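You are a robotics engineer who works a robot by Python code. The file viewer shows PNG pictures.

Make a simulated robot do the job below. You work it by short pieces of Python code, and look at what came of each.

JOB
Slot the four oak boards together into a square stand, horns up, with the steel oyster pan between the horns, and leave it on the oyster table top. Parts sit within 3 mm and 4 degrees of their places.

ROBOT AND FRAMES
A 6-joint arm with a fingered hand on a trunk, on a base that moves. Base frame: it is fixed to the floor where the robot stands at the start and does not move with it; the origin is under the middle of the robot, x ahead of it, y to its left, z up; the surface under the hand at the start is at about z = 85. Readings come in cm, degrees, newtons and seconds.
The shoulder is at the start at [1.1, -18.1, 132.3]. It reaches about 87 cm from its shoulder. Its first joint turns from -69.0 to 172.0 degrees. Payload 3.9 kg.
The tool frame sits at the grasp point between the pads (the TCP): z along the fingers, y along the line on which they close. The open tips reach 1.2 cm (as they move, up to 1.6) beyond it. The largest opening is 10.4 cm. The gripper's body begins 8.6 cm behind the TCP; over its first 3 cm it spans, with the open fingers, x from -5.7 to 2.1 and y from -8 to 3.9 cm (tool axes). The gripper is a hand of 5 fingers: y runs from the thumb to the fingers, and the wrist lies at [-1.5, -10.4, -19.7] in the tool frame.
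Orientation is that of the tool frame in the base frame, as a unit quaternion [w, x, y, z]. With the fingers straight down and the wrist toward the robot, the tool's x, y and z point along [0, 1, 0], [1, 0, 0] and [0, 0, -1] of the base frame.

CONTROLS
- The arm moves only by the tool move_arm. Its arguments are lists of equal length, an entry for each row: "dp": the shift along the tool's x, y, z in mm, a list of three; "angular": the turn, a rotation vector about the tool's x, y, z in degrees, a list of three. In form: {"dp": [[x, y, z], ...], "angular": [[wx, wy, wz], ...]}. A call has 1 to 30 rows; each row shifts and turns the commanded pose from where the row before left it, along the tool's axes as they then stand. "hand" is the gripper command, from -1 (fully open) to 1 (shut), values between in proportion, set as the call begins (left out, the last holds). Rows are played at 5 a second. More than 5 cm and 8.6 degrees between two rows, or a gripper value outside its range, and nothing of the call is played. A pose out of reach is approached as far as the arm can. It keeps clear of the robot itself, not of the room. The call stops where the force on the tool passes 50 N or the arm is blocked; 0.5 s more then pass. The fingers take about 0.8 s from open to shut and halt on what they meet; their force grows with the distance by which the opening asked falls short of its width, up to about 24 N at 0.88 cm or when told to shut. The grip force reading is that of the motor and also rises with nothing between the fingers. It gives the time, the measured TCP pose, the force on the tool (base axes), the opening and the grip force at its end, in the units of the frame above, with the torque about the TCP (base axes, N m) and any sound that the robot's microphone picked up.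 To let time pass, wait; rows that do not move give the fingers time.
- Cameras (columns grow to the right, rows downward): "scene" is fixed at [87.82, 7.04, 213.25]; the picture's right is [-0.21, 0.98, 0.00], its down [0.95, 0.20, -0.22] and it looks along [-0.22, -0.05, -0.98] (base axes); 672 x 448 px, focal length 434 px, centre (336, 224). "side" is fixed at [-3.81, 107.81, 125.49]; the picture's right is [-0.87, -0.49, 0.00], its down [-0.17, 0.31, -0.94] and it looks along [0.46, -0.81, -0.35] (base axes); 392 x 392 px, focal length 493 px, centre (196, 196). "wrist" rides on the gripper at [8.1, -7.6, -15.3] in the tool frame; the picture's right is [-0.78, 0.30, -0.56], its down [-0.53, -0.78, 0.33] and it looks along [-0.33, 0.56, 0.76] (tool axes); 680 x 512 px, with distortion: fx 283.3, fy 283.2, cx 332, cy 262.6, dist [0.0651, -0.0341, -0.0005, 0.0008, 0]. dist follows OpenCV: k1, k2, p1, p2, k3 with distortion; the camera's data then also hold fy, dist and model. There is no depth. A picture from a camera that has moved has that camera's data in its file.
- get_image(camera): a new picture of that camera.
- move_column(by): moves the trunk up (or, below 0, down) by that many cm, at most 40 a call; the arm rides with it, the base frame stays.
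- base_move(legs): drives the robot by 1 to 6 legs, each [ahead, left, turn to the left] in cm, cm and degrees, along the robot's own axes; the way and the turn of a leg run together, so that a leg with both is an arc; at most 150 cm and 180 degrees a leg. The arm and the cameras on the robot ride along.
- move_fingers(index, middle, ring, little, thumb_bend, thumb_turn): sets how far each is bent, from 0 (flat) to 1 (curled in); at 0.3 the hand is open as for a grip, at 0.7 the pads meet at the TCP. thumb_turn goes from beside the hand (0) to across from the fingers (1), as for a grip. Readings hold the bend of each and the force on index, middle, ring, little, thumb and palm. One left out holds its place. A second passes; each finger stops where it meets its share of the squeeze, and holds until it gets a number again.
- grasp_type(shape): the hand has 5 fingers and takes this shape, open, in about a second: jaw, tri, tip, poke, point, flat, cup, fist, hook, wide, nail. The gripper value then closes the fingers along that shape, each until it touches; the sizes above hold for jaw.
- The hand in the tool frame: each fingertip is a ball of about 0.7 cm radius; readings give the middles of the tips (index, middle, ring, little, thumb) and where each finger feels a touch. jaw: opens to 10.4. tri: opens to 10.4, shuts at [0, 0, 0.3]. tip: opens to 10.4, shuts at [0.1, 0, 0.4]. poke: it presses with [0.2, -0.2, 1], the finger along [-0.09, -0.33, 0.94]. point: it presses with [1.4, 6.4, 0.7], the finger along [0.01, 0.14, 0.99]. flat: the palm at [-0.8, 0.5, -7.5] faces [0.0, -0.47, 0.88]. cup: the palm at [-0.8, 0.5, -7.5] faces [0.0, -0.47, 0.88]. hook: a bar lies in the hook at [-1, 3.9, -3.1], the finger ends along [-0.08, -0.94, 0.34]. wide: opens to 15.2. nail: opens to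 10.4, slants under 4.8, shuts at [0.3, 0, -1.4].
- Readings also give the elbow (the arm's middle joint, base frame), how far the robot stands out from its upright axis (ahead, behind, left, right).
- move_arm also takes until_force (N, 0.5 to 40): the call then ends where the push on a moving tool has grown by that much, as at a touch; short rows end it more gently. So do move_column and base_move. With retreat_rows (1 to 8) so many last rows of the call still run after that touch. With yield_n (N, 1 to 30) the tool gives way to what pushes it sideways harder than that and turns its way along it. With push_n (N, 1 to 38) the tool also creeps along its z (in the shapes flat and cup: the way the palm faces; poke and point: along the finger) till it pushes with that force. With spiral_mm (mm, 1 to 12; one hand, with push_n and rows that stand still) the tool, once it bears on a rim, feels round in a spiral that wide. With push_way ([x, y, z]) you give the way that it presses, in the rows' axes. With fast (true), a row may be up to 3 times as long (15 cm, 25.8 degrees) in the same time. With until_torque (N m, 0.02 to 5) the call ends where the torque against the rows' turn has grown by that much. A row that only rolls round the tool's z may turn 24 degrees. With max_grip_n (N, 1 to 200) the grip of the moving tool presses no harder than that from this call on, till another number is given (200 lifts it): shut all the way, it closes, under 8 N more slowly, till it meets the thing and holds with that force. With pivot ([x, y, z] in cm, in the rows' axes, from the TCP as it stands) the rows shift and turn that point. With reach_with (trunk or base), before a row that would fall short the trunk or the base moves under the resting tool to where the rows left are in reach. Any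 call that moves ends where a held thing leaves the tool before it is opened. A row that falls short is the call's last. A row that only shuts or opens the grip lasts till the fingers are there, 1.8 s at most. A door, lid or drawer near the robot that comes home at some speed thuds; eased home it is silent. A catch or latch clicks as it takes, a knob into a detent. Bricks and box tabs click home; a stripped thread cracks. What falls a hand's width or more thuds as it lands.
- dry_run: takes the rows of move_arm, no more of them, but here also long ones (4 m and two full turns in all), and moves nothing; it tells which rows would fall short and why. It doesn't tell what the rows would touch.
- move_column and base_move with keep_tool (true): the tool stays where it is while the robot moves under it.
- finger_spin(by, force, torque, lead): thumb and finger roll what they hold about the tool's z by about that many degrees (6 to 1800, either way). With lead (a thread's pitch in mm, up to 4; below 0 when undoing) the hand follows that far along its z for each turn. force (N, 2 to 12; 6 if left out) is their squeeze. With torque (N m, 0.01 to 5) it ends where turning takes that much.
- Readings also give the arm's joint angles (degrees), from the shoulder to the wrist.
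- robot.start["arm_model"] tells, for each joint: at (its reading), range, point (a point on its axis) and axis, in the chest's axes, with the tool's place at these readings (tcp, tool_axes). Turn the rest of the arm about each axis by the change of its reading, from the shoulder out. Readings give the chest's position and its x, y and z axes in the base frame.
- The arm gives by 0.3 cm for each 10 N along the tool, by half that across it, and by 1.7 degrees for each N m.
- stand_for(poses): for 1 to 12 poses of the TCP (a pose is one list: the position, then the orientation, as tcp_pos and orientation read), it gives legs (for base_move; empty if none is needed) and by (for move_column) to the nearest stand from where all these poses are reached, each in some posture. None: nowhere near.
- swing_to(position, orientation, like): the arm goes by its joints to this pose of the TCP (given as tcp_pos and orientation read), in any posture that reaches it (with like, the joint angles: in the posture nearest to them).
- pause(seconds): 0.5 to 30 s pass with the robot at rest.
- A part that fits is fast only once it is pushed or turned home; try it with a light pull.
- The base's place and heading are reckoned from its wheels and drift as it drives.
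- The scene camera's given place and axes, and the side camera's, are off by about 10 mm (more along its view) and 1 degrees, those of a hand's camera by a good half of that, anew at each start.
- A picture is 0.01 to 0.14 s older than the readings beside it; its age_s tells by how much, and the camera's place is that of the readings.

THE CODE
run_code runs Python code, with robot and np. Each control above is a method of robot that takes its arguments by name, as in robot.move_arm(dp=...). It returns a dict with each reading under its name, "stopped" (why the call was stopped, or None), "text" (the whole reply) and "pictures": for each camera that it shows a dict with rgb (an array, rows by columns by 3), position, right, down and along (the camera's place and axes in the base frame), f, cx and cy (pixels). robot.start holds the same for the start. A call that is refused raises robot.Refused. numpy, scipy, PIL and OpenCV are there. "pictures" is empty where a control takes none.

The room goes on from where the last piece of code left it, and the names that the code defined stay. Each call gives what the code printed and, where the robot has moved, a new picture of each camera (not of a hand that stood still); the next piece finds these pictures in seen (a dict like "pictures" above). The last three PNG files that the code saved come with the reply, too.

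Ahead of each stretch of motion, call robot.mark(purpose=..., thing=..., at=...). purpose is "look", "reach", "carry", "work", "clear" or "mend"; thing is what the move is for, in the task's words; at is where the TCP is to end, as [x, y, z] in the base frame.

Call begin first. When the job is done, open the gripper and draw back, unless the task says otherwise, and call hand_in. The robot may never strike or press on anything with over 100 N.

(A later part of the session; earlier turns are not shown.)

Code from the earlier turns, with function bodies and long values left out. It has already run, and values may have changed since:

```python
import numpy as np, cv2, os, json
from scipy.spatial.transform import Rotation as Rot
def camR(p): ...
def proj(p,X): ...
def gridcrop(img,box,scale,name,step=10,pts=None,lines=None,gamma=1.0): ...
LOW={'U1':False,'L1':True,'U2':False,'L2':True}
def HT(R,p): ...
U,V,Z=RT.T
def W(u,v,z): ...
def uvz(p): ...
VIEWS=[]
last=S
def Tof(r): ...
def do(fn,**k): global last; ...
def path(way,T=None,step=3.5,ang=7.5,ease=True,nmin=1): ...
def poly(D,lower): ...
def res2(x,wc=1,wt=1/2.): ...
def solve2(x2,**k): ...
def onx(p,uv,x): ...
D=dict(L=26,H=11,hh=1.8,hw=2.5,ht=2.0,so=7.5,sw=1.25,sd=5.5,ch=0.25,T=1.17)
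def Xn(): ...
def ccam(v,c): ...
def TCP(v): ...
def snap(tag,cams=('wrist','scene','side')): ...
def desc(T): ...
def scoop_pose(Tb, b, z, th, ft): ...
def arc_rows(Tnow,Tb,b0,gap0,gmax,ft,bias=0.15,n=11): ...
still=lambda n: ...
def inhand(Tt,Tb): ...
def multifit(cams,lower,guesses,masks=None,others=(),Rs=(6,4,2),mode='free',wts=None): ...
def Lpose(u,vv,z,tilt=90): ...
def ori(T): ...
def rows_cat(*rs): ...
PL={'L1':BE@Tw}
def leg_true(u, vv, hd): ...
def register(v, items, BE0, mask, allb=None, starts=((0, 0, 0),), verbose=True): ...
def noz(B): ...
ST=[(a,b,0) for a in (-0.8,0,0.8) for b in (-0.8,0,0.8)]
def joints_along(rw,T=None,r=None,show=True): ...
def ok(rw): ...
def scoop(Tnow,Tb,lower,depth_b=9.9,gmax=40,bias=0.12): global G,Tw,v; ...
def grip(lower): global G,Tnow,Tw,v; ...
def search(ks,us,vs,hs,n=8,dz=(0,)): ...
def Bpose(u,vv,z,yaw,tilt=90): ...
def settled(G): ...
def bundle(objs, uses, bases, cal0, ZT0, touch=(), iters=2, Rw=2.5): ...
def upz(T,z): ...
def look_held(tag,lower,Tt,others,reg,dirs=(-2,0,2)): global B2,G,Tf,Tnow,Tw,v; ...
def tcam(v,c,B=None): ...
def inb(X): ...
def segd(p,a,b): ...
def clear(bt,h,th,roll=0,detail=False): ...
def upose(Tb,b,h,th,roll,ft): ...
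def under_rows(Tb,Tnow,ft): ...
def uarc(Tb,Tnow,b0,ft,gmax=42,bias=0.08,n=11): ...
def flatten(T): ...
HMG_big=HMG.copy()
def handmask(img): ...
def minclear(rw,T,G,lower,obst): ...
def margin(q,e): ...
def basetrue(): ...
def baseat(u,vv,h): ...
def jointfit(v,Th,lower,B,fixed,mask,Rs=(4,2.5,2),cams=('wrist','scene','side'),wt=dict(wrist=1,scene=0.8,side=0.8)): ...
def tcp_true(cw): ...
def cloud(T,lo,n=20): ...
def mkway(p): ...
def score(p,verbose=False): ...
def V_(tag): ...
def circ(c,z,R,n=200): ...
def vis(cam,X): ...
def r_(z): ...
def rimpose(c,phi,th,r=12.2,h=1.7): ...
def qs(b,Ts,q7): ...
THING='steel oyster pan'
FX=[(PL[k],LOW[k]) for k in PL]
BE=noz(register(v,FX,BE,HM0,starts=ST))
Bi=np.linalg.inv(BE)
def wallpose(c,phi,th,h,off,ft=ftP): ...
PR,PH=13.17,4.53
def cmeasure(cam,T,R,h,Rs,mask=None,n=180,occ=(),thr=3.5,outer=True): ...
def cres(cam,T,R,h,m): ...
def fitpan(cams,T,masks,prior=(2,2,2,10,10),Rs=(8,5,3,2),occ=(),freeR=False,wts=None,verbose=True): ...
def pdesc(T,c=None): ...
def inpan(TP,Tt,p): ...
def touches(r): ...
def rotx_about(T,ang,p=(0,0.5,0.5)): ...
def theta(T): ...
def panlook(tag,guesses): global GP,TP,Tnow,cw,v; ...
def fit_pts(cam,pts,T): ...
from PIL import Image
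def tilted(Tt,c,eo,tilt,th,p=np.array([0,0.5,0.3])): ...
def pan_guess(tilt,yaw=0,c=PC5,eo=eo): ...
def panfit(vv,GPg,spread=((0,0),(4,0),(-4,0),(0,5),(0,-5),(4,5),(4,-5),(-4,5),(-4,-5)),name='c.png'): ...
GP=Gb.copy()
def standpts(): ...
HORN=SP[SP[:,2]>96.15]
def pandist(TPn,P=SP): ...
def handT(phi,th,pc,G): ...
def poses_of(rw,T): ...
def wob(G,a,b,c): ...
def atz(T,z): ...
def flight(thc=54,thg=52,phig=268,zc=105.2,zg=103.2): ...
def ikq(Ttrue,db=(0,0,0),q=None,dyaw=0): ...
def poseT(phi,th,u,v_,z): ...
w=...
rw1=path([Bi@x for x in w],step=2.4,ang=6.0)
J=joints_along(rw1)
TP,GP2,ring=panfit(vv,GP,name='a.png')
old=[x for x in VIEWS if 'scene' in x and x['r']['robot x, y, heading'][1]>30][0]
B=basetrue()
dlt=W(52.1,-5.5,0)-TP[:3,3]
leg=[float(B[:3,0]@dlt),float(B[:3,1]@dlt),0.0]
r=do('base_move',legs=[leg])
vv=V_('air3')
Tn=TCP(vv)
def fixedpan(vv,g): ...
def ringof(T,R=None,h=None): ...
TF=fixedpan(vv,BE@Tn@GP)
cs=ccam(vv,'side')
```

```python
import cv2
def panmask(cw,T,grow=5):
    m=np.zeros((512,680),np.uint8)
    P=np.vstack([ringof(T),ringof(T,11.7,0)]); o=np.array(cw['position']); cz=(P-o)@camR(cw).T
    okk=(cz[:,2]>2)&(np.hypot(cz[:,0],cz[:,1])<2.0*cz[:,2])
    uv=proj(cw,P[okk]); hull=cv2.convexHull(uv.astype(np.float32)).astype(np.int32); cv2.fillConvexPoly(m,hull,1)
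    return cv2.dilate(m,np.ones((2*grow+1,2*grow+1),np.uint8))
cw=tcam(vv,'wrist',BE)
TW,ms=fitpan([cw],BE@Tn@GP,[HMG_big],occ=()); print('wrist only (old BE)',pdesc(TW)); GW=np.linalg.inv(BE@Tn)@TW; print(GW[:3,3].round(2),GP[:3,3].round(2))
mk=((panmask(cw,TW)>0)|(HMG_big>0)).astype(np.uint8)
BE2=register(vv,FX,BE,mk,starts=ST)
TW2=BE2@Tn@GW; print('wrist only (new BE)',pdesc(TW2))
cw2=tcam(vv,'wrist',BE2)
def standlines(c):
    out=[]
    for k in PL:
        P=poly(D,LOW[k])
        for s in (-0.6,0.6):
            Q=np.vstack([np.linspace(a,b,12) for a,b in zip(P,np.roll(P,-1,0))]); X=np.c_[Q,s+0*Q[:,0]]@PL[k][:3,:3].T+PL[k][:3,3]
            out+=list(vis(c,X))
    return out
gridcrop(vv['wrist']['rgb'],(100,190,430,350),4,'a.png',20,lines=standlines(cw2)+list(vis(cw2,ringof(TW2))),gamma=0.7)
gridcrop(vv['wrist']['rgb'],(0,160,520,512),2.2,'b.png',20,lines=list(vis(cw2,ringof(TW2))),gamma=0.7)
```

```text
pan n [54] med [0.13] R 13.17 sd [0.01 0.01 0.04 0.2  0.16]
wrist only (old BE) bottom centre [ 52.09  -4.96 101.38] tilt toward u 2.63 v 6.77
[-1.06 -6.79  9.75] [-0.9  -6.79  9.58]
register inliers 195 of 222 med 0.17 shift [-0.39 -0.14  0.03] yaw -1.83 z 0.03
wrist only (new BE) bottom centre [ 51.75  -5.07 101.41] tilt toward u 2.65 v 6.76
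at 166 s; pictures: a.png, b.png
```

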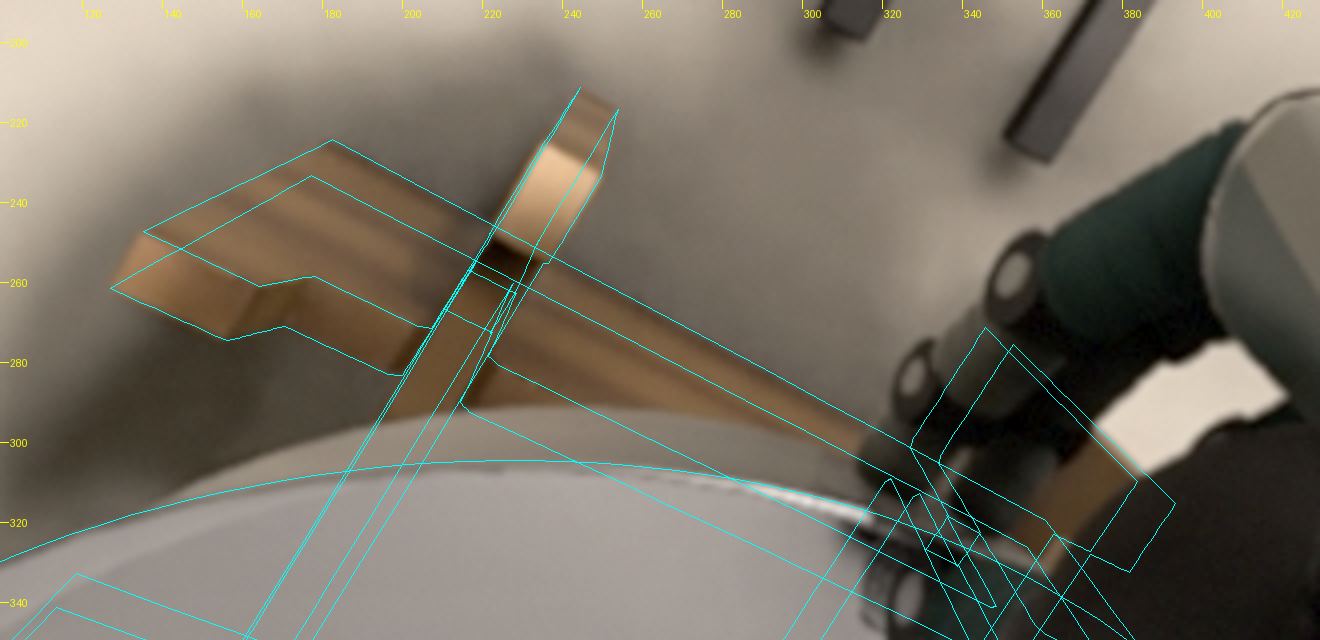

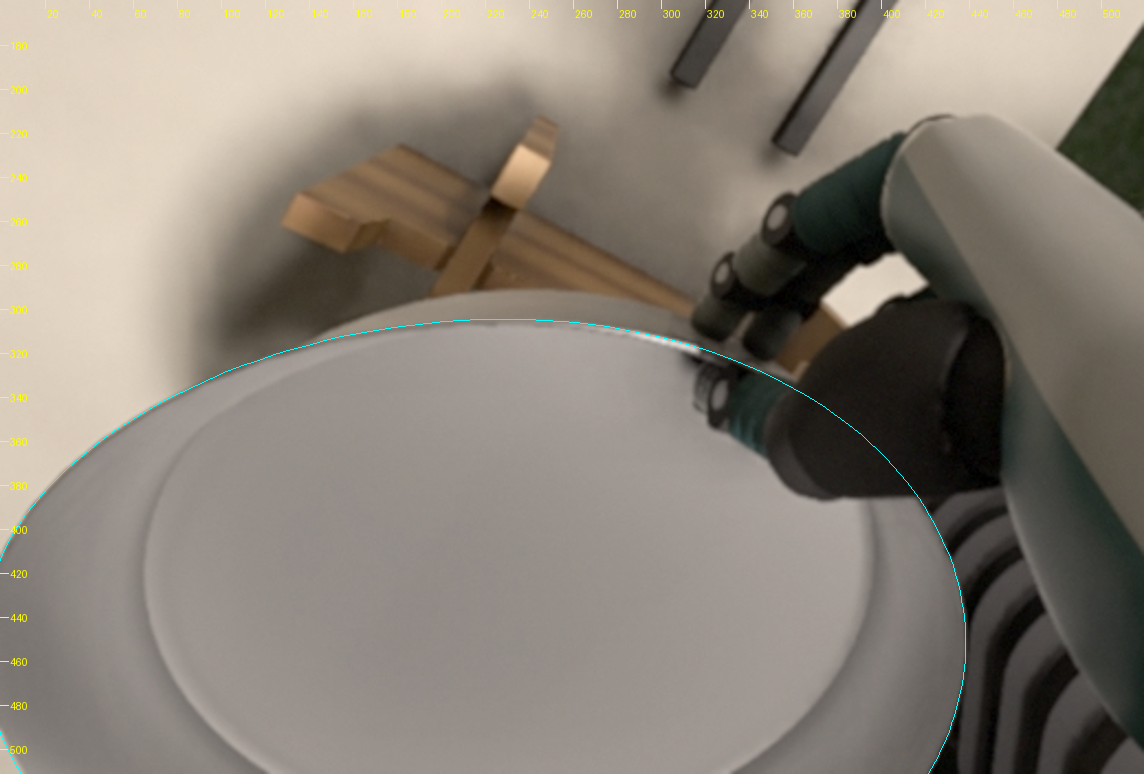

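```python
BE=BE2; Bi=np.linalg.inv(BE)
SCt=W(52.115,-4.975,96.0)
def avgpan(TF,TW,wf=0.6):
    c=wf*(TF[:3,3]+U*0.055+V*0.025)+(1-wf)*TW[:3,3]; n=wf*TF[:3,2]+(1-wf)*TW[:3,2]; n/=np.linalg.norm(n)
    return HT(Rot.align_vectors([n],[TF[:3,2]])[0].as_matrix()@TF[:3,:3],c)
def goalT(Tt,TPn,c,tu=0,tv=0):
    n=U*np.sin(np.radians(tu))+V*np.sin(np.radians(tv)); n=n+Z*np.sqrt(1-n@n)
    ax=np.cross(TPn[:3,2],n); s=np.linalg.norm(ax); R=Rot.from_rotvec(ax/s*np.arcsin(s)).as_matrix()
    return HT(R,c-R@TPn[:3,3])@Tt
TP=avgpan(TF,TW2); print(pdesc(TP))
Tt=BE@Tof(last); GP=np.linalg.inv(Tt)@TP
Tm=goalT(Tt,TP,SCt+Z*3.0,0.5,3.0); Tg=goalT(Tt,TP,SCt+Z*0.8,0.0,1.0)
rw=path([Bi@Tm,Bi@Tg],step=0.8,ang=1.6); print(len(rw['dp'])); assert ok(rw); joints_along(rw)
print([round(pandist(BE@T@GP,HORN),2) for T in poses_of(rw,Tof(last))],uvz(Tg[:3,3]),theta(Tg))
robot.mark(purpose='carry',thing=THING,at=(Bi@Tg)[:3,3].round(1).tolist())
r=do('move_arm',**rw,until_force=4); vv=snap('air4'); print(r['fingertips'][:2],r['fingertips'][4],[t.tolist() for t in touches(r)])
def measure_all(vv,G,mask=None):
    Tn=TCP(vv); TF=fixedpan(vv,BE@Tn@G)
    cw=tcam(vv,'wrist',BE); TW,ms=fitpan([cw],TF,[HMG_big],occ=()); GW=np.linalg.inv(BE@Tn)@TW
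    mk=((panmask(cw,TW)>0)|(HMG_big>0)).astype(np.uint8)
    B2=register(vv,FX,BE,mk,starts=((0,0,0),)); TW2=B2@Tn@GW; print('wrist',pdesc(TW2),GW[:3,3].round(2))
    cw2=tcam(vv,'wrist',B2)
    gridcrop(vv['wrist']['rgb'],(0,130,520,512),2.2,'a.png',20,lines=list(vis(cw2,ringof(TW2))),gamma=0.7)
    cs=ccam(vv,'scene'); gridcrop(vv['scene']['rgb'],(320,135,455,270),7,'b.png',20,lines=vis(cs,ringof(TF)),gamma=0.7)
    cs=ccam(vv,'side'); gridcrop(vv['side']['rgb'],(115,95,265,225),7,'c.png',20,lines=vis(cs,ringof(TF)),gamma=0.7)
    return TF,TW2,B2
TF,TW2,BE2=measure_all(vv,GP)
```

```text
bottom centre [ 51.74  -5.02 101.27] tilt toward u 2.35 v 7.07
10
q min [  20.   53.   80.   54. -111.  120.] max [ 28.  55.  82.  60. -97. 122.] end [ 20.  55.  80.  60. -97. 120.]
[np.float64(2.47), np.float64(2.25), np.float64(1.97), np.float64(1.72), np.float64(1.51), np.float64(1.33), np.float64(1.15), np.float64(0.99), np.float64(0.88), np.float64(0.84)] [ 52.4026657  -16.83945661  98.49570685] 43.13634946251821
stop: None | t 168.5 uvz [ 53.78 -15.31  98.4 ] F [-0.1, 0.2, -5.0] M [-0.6, -0.29, -0.02] gap 0.45 grip 24.2 ff [13.3, 20.3, 0.0, 0.1, 26.9, 0.0] q [19.3, 55.4, 0.0, 80.2, 60.5, -96.5, 120.4]
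[[0.85, 0.78, 0.3], [-0.92, 1.21, 0.32]] [-0.14, -0.82, 0.29] [[0.64, 0.54, 0.55], [-0.55, 1.0, 1.11], [0.09, -0.53, -0.47]]
pan n [180, 180] med [0.1, 0.2] R 13.17 sd [0.01 0.01 0.01 0.06 0.07]
fixed 335 bottom centre [51.76 -5.14 96.65] tilt toward u -2.33 v 1.05
pan n [55] med [0.09] R 13.17 sd [0.01 0.01 0.03 0.14 0.12]
register inliers 177 of 192 med 0.12 shift [ 0.12  0.15 -0.01] yaw -1.78 z 0.02
wrist bottom centre [51.82 -5.19 96.78] tilt toward u -2.09 v 0.56 [-1.44 -6.77  9.74]
at 168 s; pictures: scene, wrist, side, a.png, b.png, c.png
```

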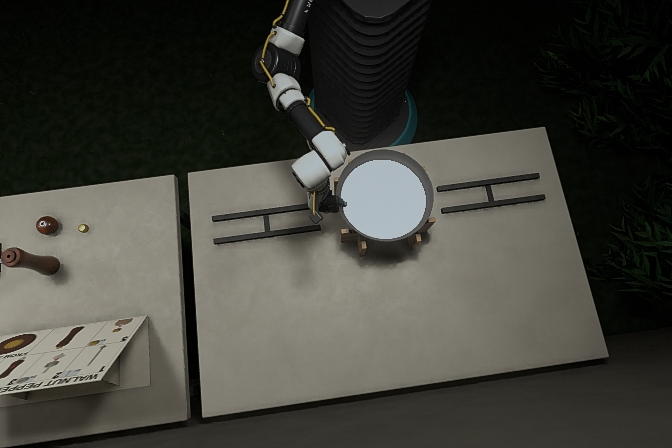

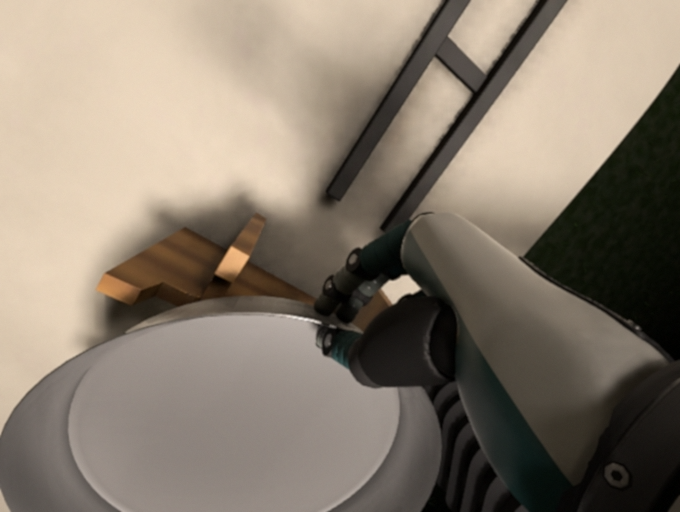

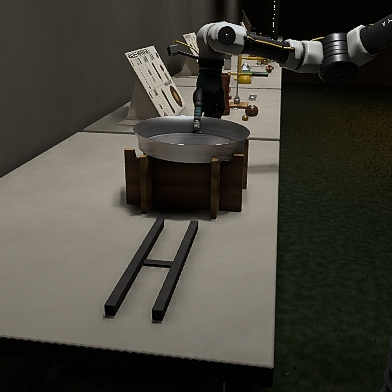

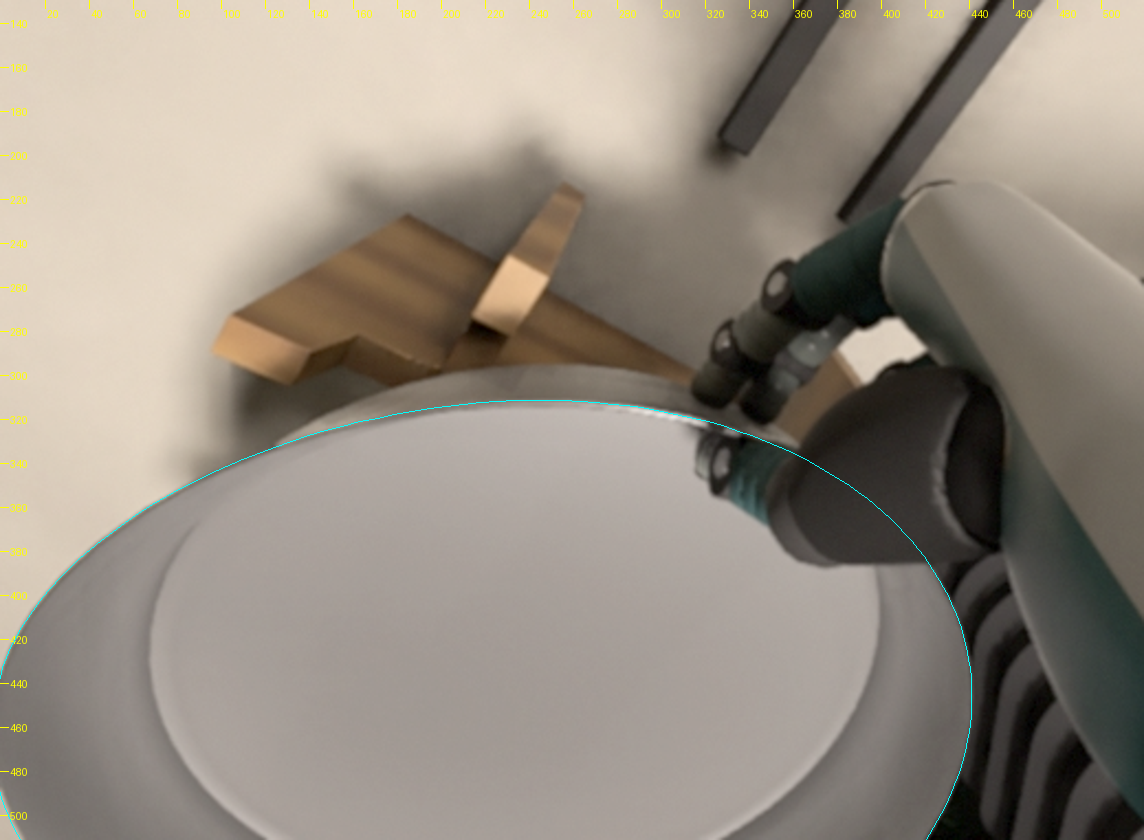

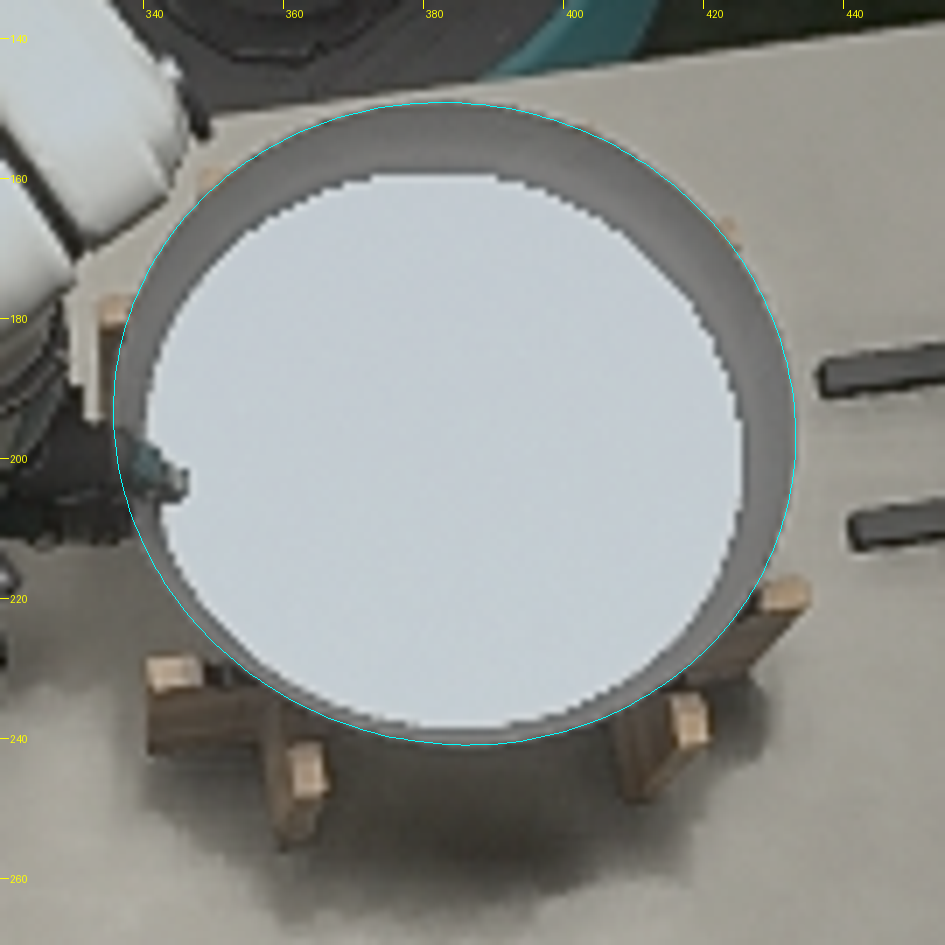

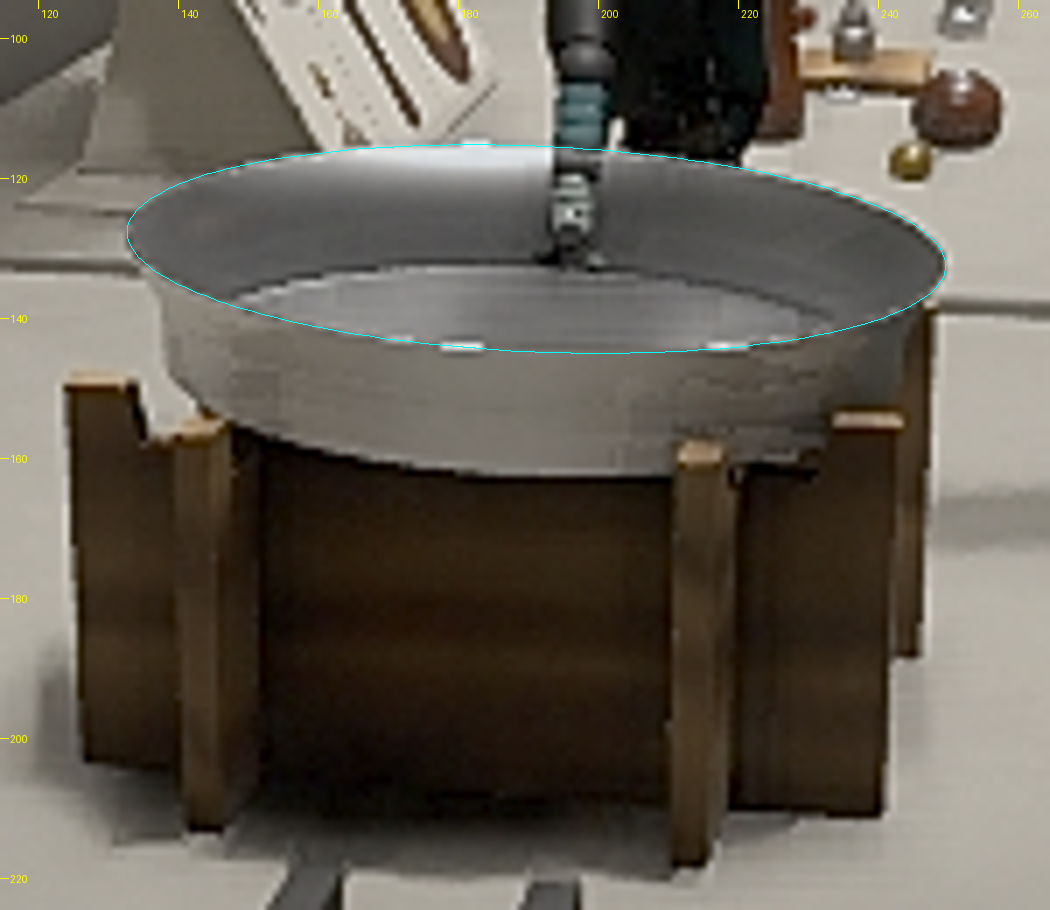

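```python
BE=BE2; Bi=np.linalg.inv(BE)
TP=avgpan(TF,TW2); print(pdesc(TP))
Tt=BE@Tof(last); GP=np.linalg.inv(Tt)@TP
cc=SCt+U*0.08
Tm=goalT(Tt,TP,cc+Z*0.35,0.3,0.0); Tg=goalT(Tt,TP,cc-Z*0.3,0.3,-0.5)
rw=path([Bi@Tm,Bi@Tg],step=0.22,ang=0.9,ease=False); print(len(rw['dp'])); assert ok(rw)
print([uvz((BE@T@GP)[:3,3]).round(2).tolist() for T in poses_of(rw,Tof(last))])
robot.mark(purpose='carry',thing=THING,at=(Bi@Tg)[:3,3].round(1).tolist())
r=do('move_arm',**rw,until_force=6.5); vv=snap('set1'); print(r['fingertips'][:2],r['fingertips'][4],[t.tolist() for t in touches(r)])
TF,TW2,BE2=measure_all(vv,np.linalg.inv(BE@Tof(last))@HT(TP[:3,:3],SCt))
```

```text
bottom centre [51.81 -5.14 96.7 ] tilt toward u -2.23 v 0.85
7
[[51.98, -5.08, 96.62], [52.12, -5.02, 96.52], [52.19, -4.98, 96.4], [52.2, -4.97, 96.26], [52.2, -4.97, 96.09], [52.2, -4.97, 95.9], [52.19, -4.98, 95.7]]
stop: stopped in row 7: the force on the tool changed by as much as was asked; the commanded pose now lies on the row's line, as far along as the tool got | t 170.7 uvz [ 54.27 -15.36  97.55] F [-1.3, 0.2, -2.2] M [-0.53, -0.22, -0.06] gap 0.52 grip 23.5 ff [12.8, 19.0, 0.0, 0.0, 26.3, 0.1] q [24.8, 51.9, 0.0, 72.8, 57.8, -99.4, 116.0]
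[[0.92, 0.78, 0.26], [-0.66, 1.21, 0.26]] [-0.03, -0.8, 0.36] [[0.8, 0.48, 0.59], [-0.44, 0.79, 0.86], [0.07, -0.71, -0.5]]
pan n [180, 179] med [0.13, 0.22] R 13.17 sd [0.01 0.01 0.01 0.06 0.07]
fixed 306 bottom centre [51.95 -4.97 96.23] tilt toward u -0.24 v -1.09
pan n [57] med [0.27] R 13.17 sd [0.01 0.01 0.05 0.25 0.21]
register inliers 156 of 189 med 0.17 shift [-0.05  0.05  0.01] yaw -1.67 z 0.03
wrist bottom centre [52.04 -5.12 96.28] tilt toward u -0.12 v -0.38 [-1.6  -6.81  9.61]
at 171 s; pictures: scene, wrist, side, a.png, b.png, c.png
```

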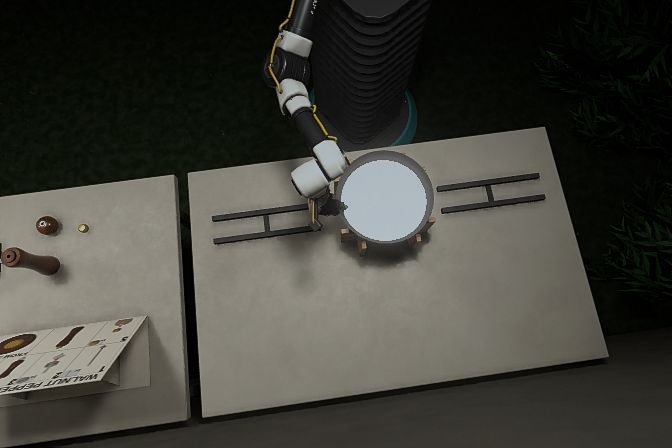

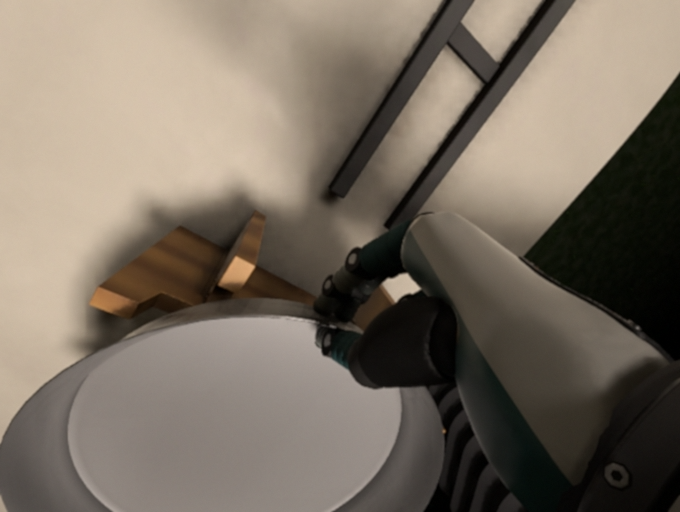

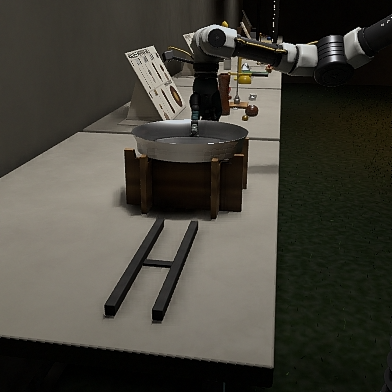

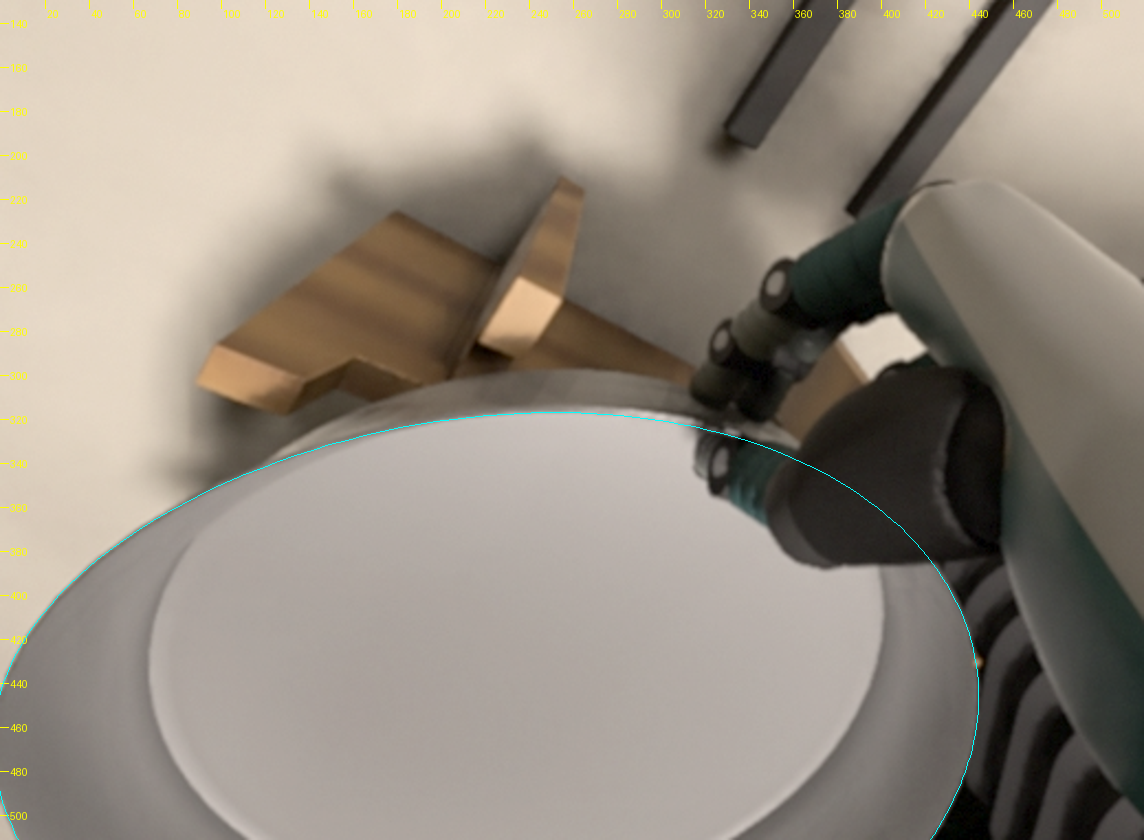

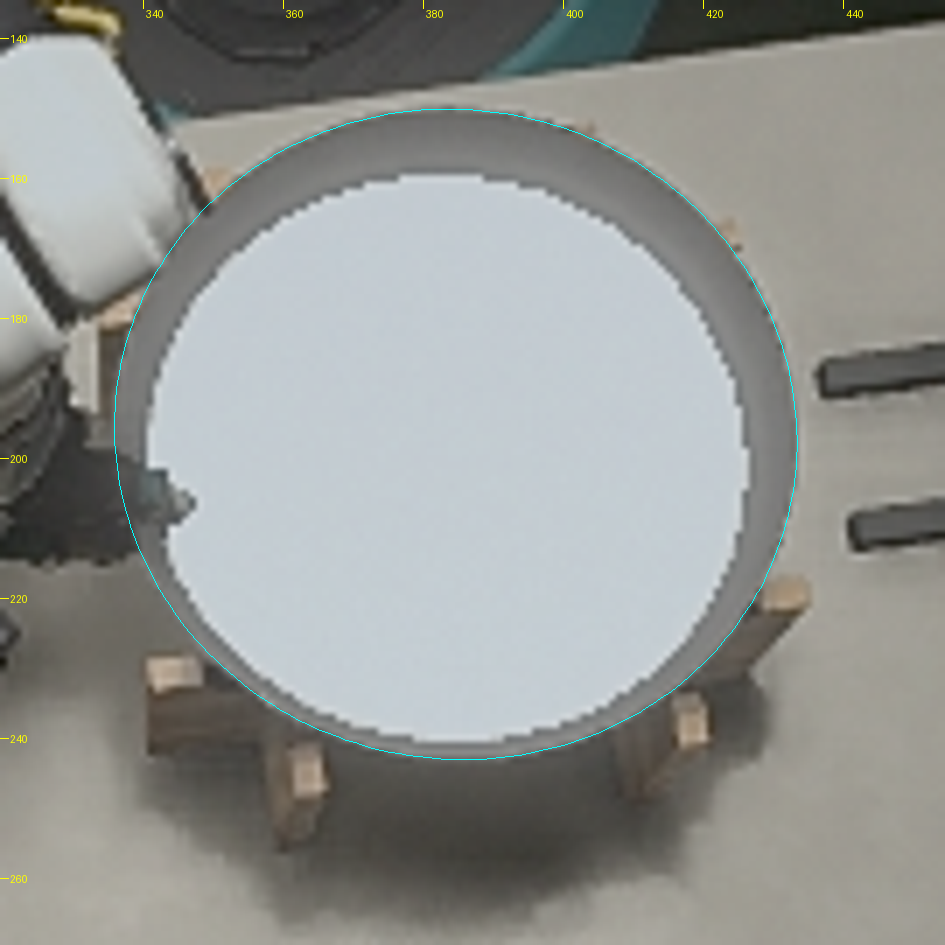

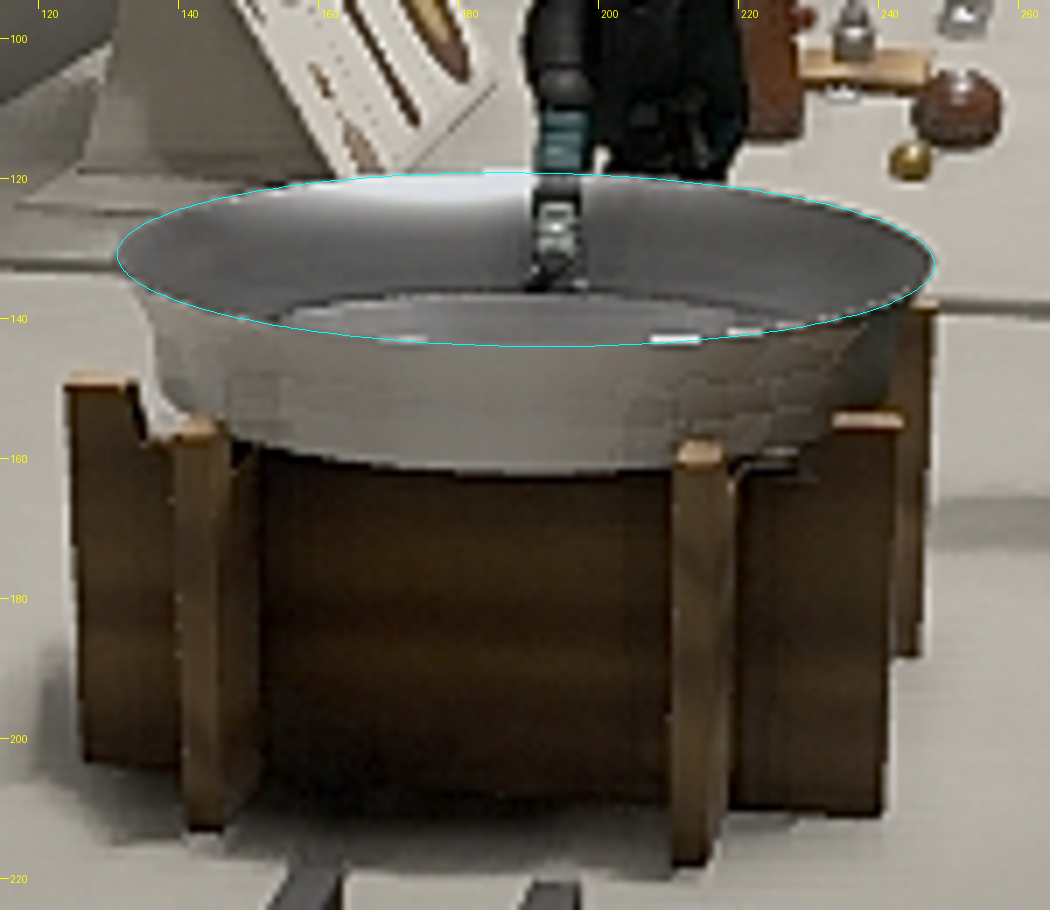

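```python
BE=BE2; Bi=np.linalg.inv(BE)
robot.mark(purpose='clear',thing=THING,at=np.round(last['tcp_pos'],1).tolist())
r=do('move_arm',**still(3),max_grip_n=2); vv=snap('ease1'); print(r['fingertips'][:2],r['fingertips'][4],[t.tolist() for t in touches(r)])
TF,TW2,BE2=measure_all(vv,np.linalg.inv(BE@Tof(last))@HT(np.eye(3),SCt))
```

```text
stop: None | t 171.7 uvz [ 54.18 -15.24  97.76] F [0.6, 0.5, -0.2] M [-0.19, -0.2, 0.02] gap 0.5 grip 2.8 ff [2.6, 5.8, 0.0, 0.1, 7.3, 0.0] q [24.4, 52.2, 0.0, 73.5, 58.2, -99.0, 116.3]
[[0.81, 1.02, 0.39], [-0.83, 1.33, 0.39]] [-0.06, -1.05, 0.37] [[0.73, 0.57, 0.71], [-0.62, 0.89, 0.83], [0.2, -1.38, -2.43]]
pan n [178, 180] med [0.14, 0.23] R 13.17 sd [0.01 0.02 0.01 0.07 0.07]
fixed 314 bottom centre [51.92 -4.92 96.03] tilt toward u -0.27 v 0.28
pan n [58] med [0.12] R 13.17 sd [0.01 0.01 0.01 0.08 0.09]
register inliers 148 of 182 med 0.19 shift [-0.04 -0.07 -0.17] yaw -1.5 z -0.14
wrist bottom centre [51.96 -5.04 96.1 ] tilt toward u 0.07 v -0.16 [-1.65 -6.61  9.84]
at 172 s; pictures: scene, wrist, side, a.png, b.png, c.png
```

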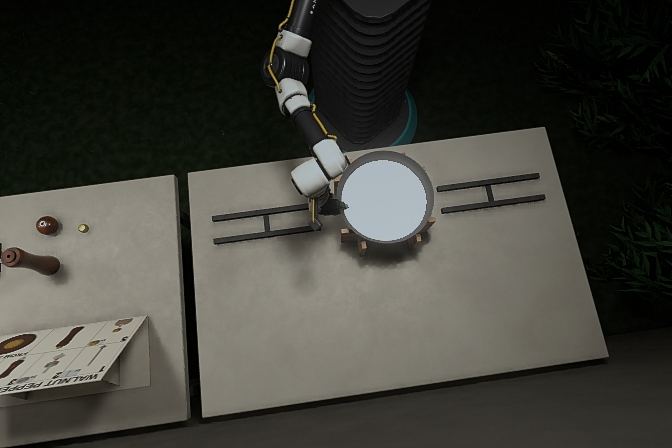

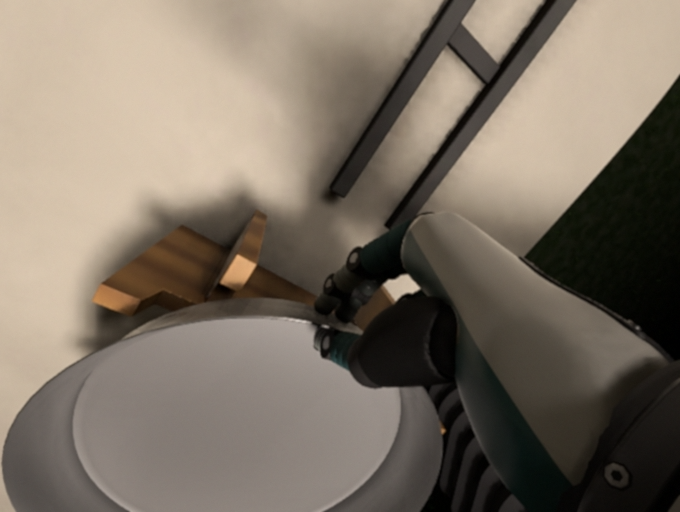

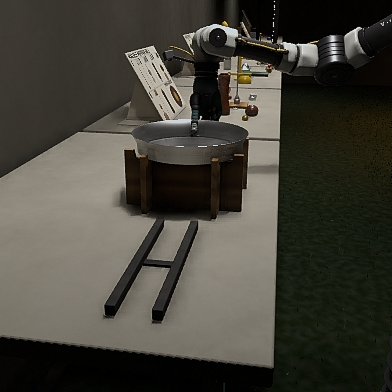

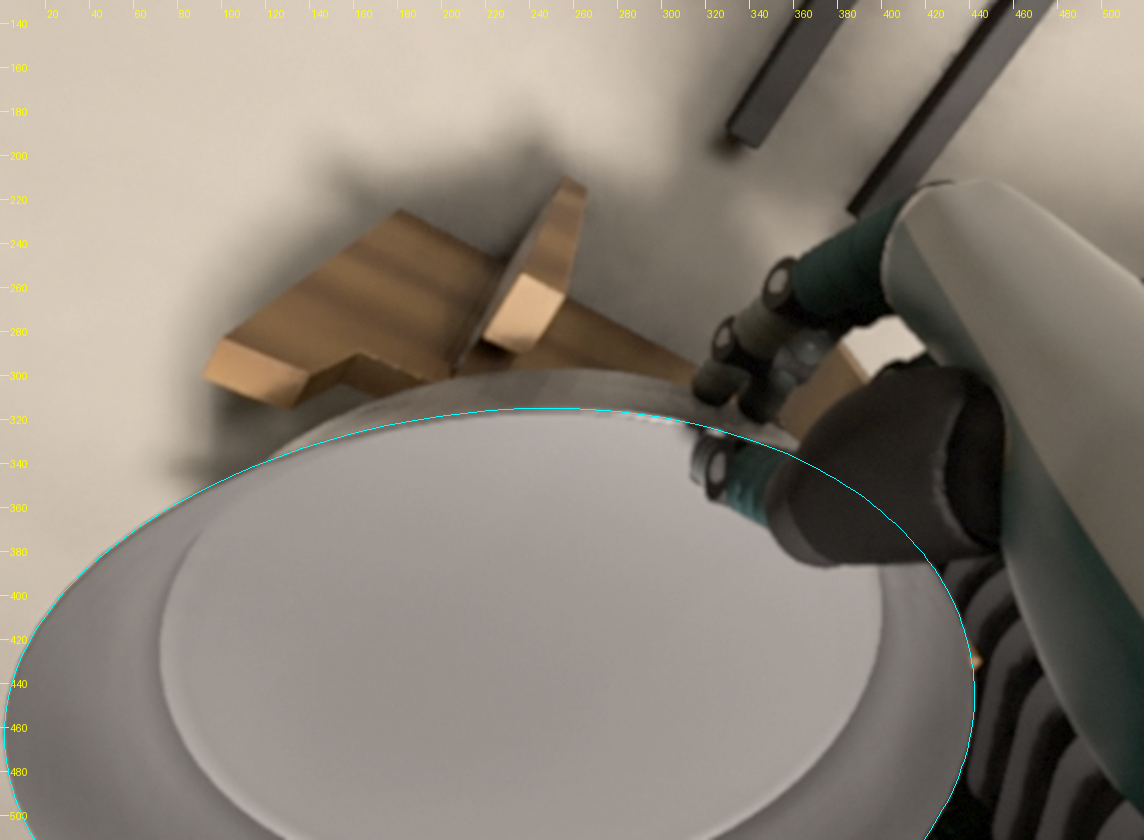

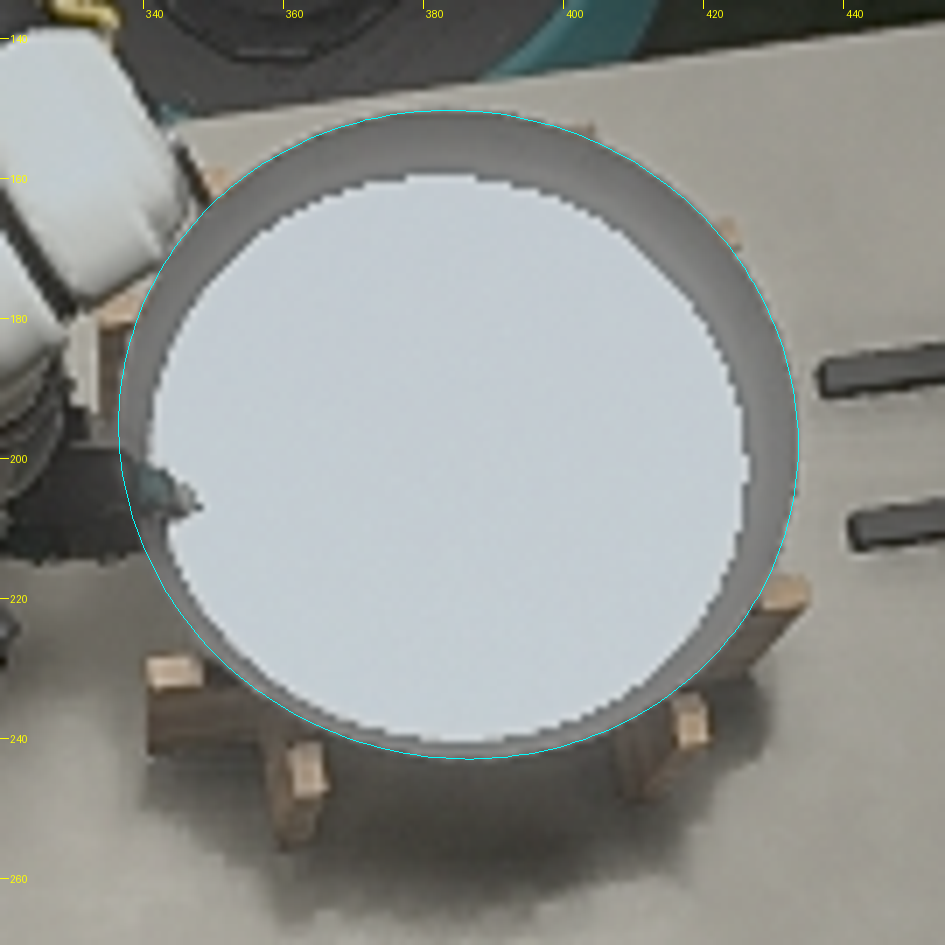

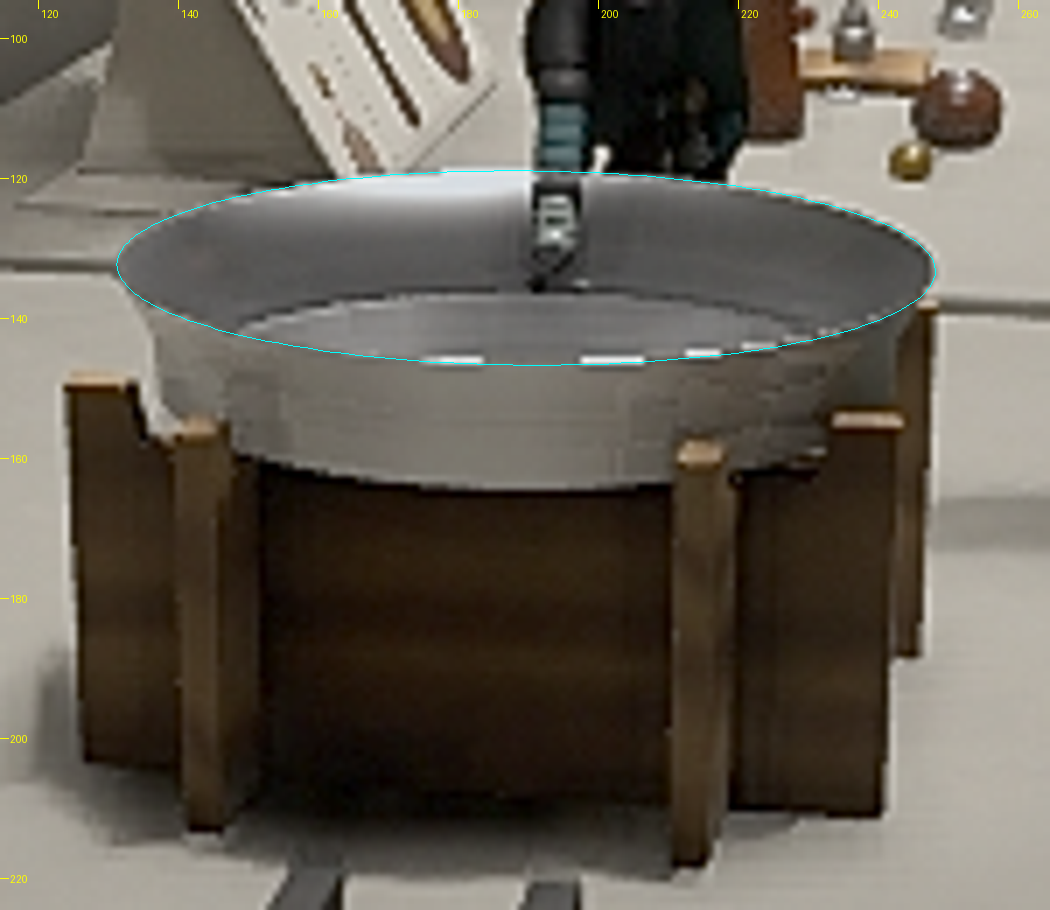

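```python
Tn=Tof(last); dl=Tn[:3,:3].T@(Bi[:3,:3]@U)*3.0
rw=dict(dp=[(dl/2).tolist()]*2,angular=[[0,0,0]]*2)
robot.mark(purpose='carry',thing=THING,at=(Tn[:3,3]+Bi[:3,:3]@U*0.3).round(1).tolist())
r=do('move_arm',**rw); vv=snap('nudge1'); print(r['fingertips'][:2],r['fingertips'][4],[t.tolist() for t in touches(r)])
TF,TW2,BE2=measure_all(vv,np.linalg.inv(BE@Tof(last))@HT(np.eye(3),SCt))
print('rim centres',uvz((TF@[0,0,PH,1])[:3]).round(2),uvz((TW2@[0,0,PH,1])[:3]).round(2))
```

```text
stop: None | t 172.7 uvz [ 54.4  -15.26  97.69] F [-0.8, -0.5, 1.1] M [-0.17, -0.14, -0.01] gap 0.43 grip 2.5 ff [1.4, 4.7, 0.0, 0.2, 5.7, 0.0] q [25.5, 51.7, 0.0, 72.2, 57.6, -99.4, 115.5]
[[0.81, 1.02, 0.39], [-0.85, 1.32, 0.42]] [0.0, -0.99, 0.43] [[0.65, 0.65, 0.77], [-0.9, 0.89, 0.81], [0.24, -1.44, -2.41]]
pan n [178, 180] med [0.13, 0.21] R 13.17 sd [0.01 0.01 0.01 0.07 0.07]
fixed 325 bottom centre [52.02 -4.9  96.02] tilt toward u -0.25 v 0.28
pan n [64] med [0.12] R 13.17 sd [0.01 0.01 0.01 0.07 0.09]
register inliers 158 of 183 med 0.18 shift [ 0.   -0.18  0.04] yaw -1.58 z 0.07
wrist bottom centre [52.09 -5.02 96.15] tilt toward u 0.09 v -0.09 [-1.72 -6.56  9.9 ]
rim centres [ 52.    -4.88 100.55] [ 52.09  -5.03 100.68]
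at 173 s; pictures: scene, wrist, side, a.png, b.png, c.png
```

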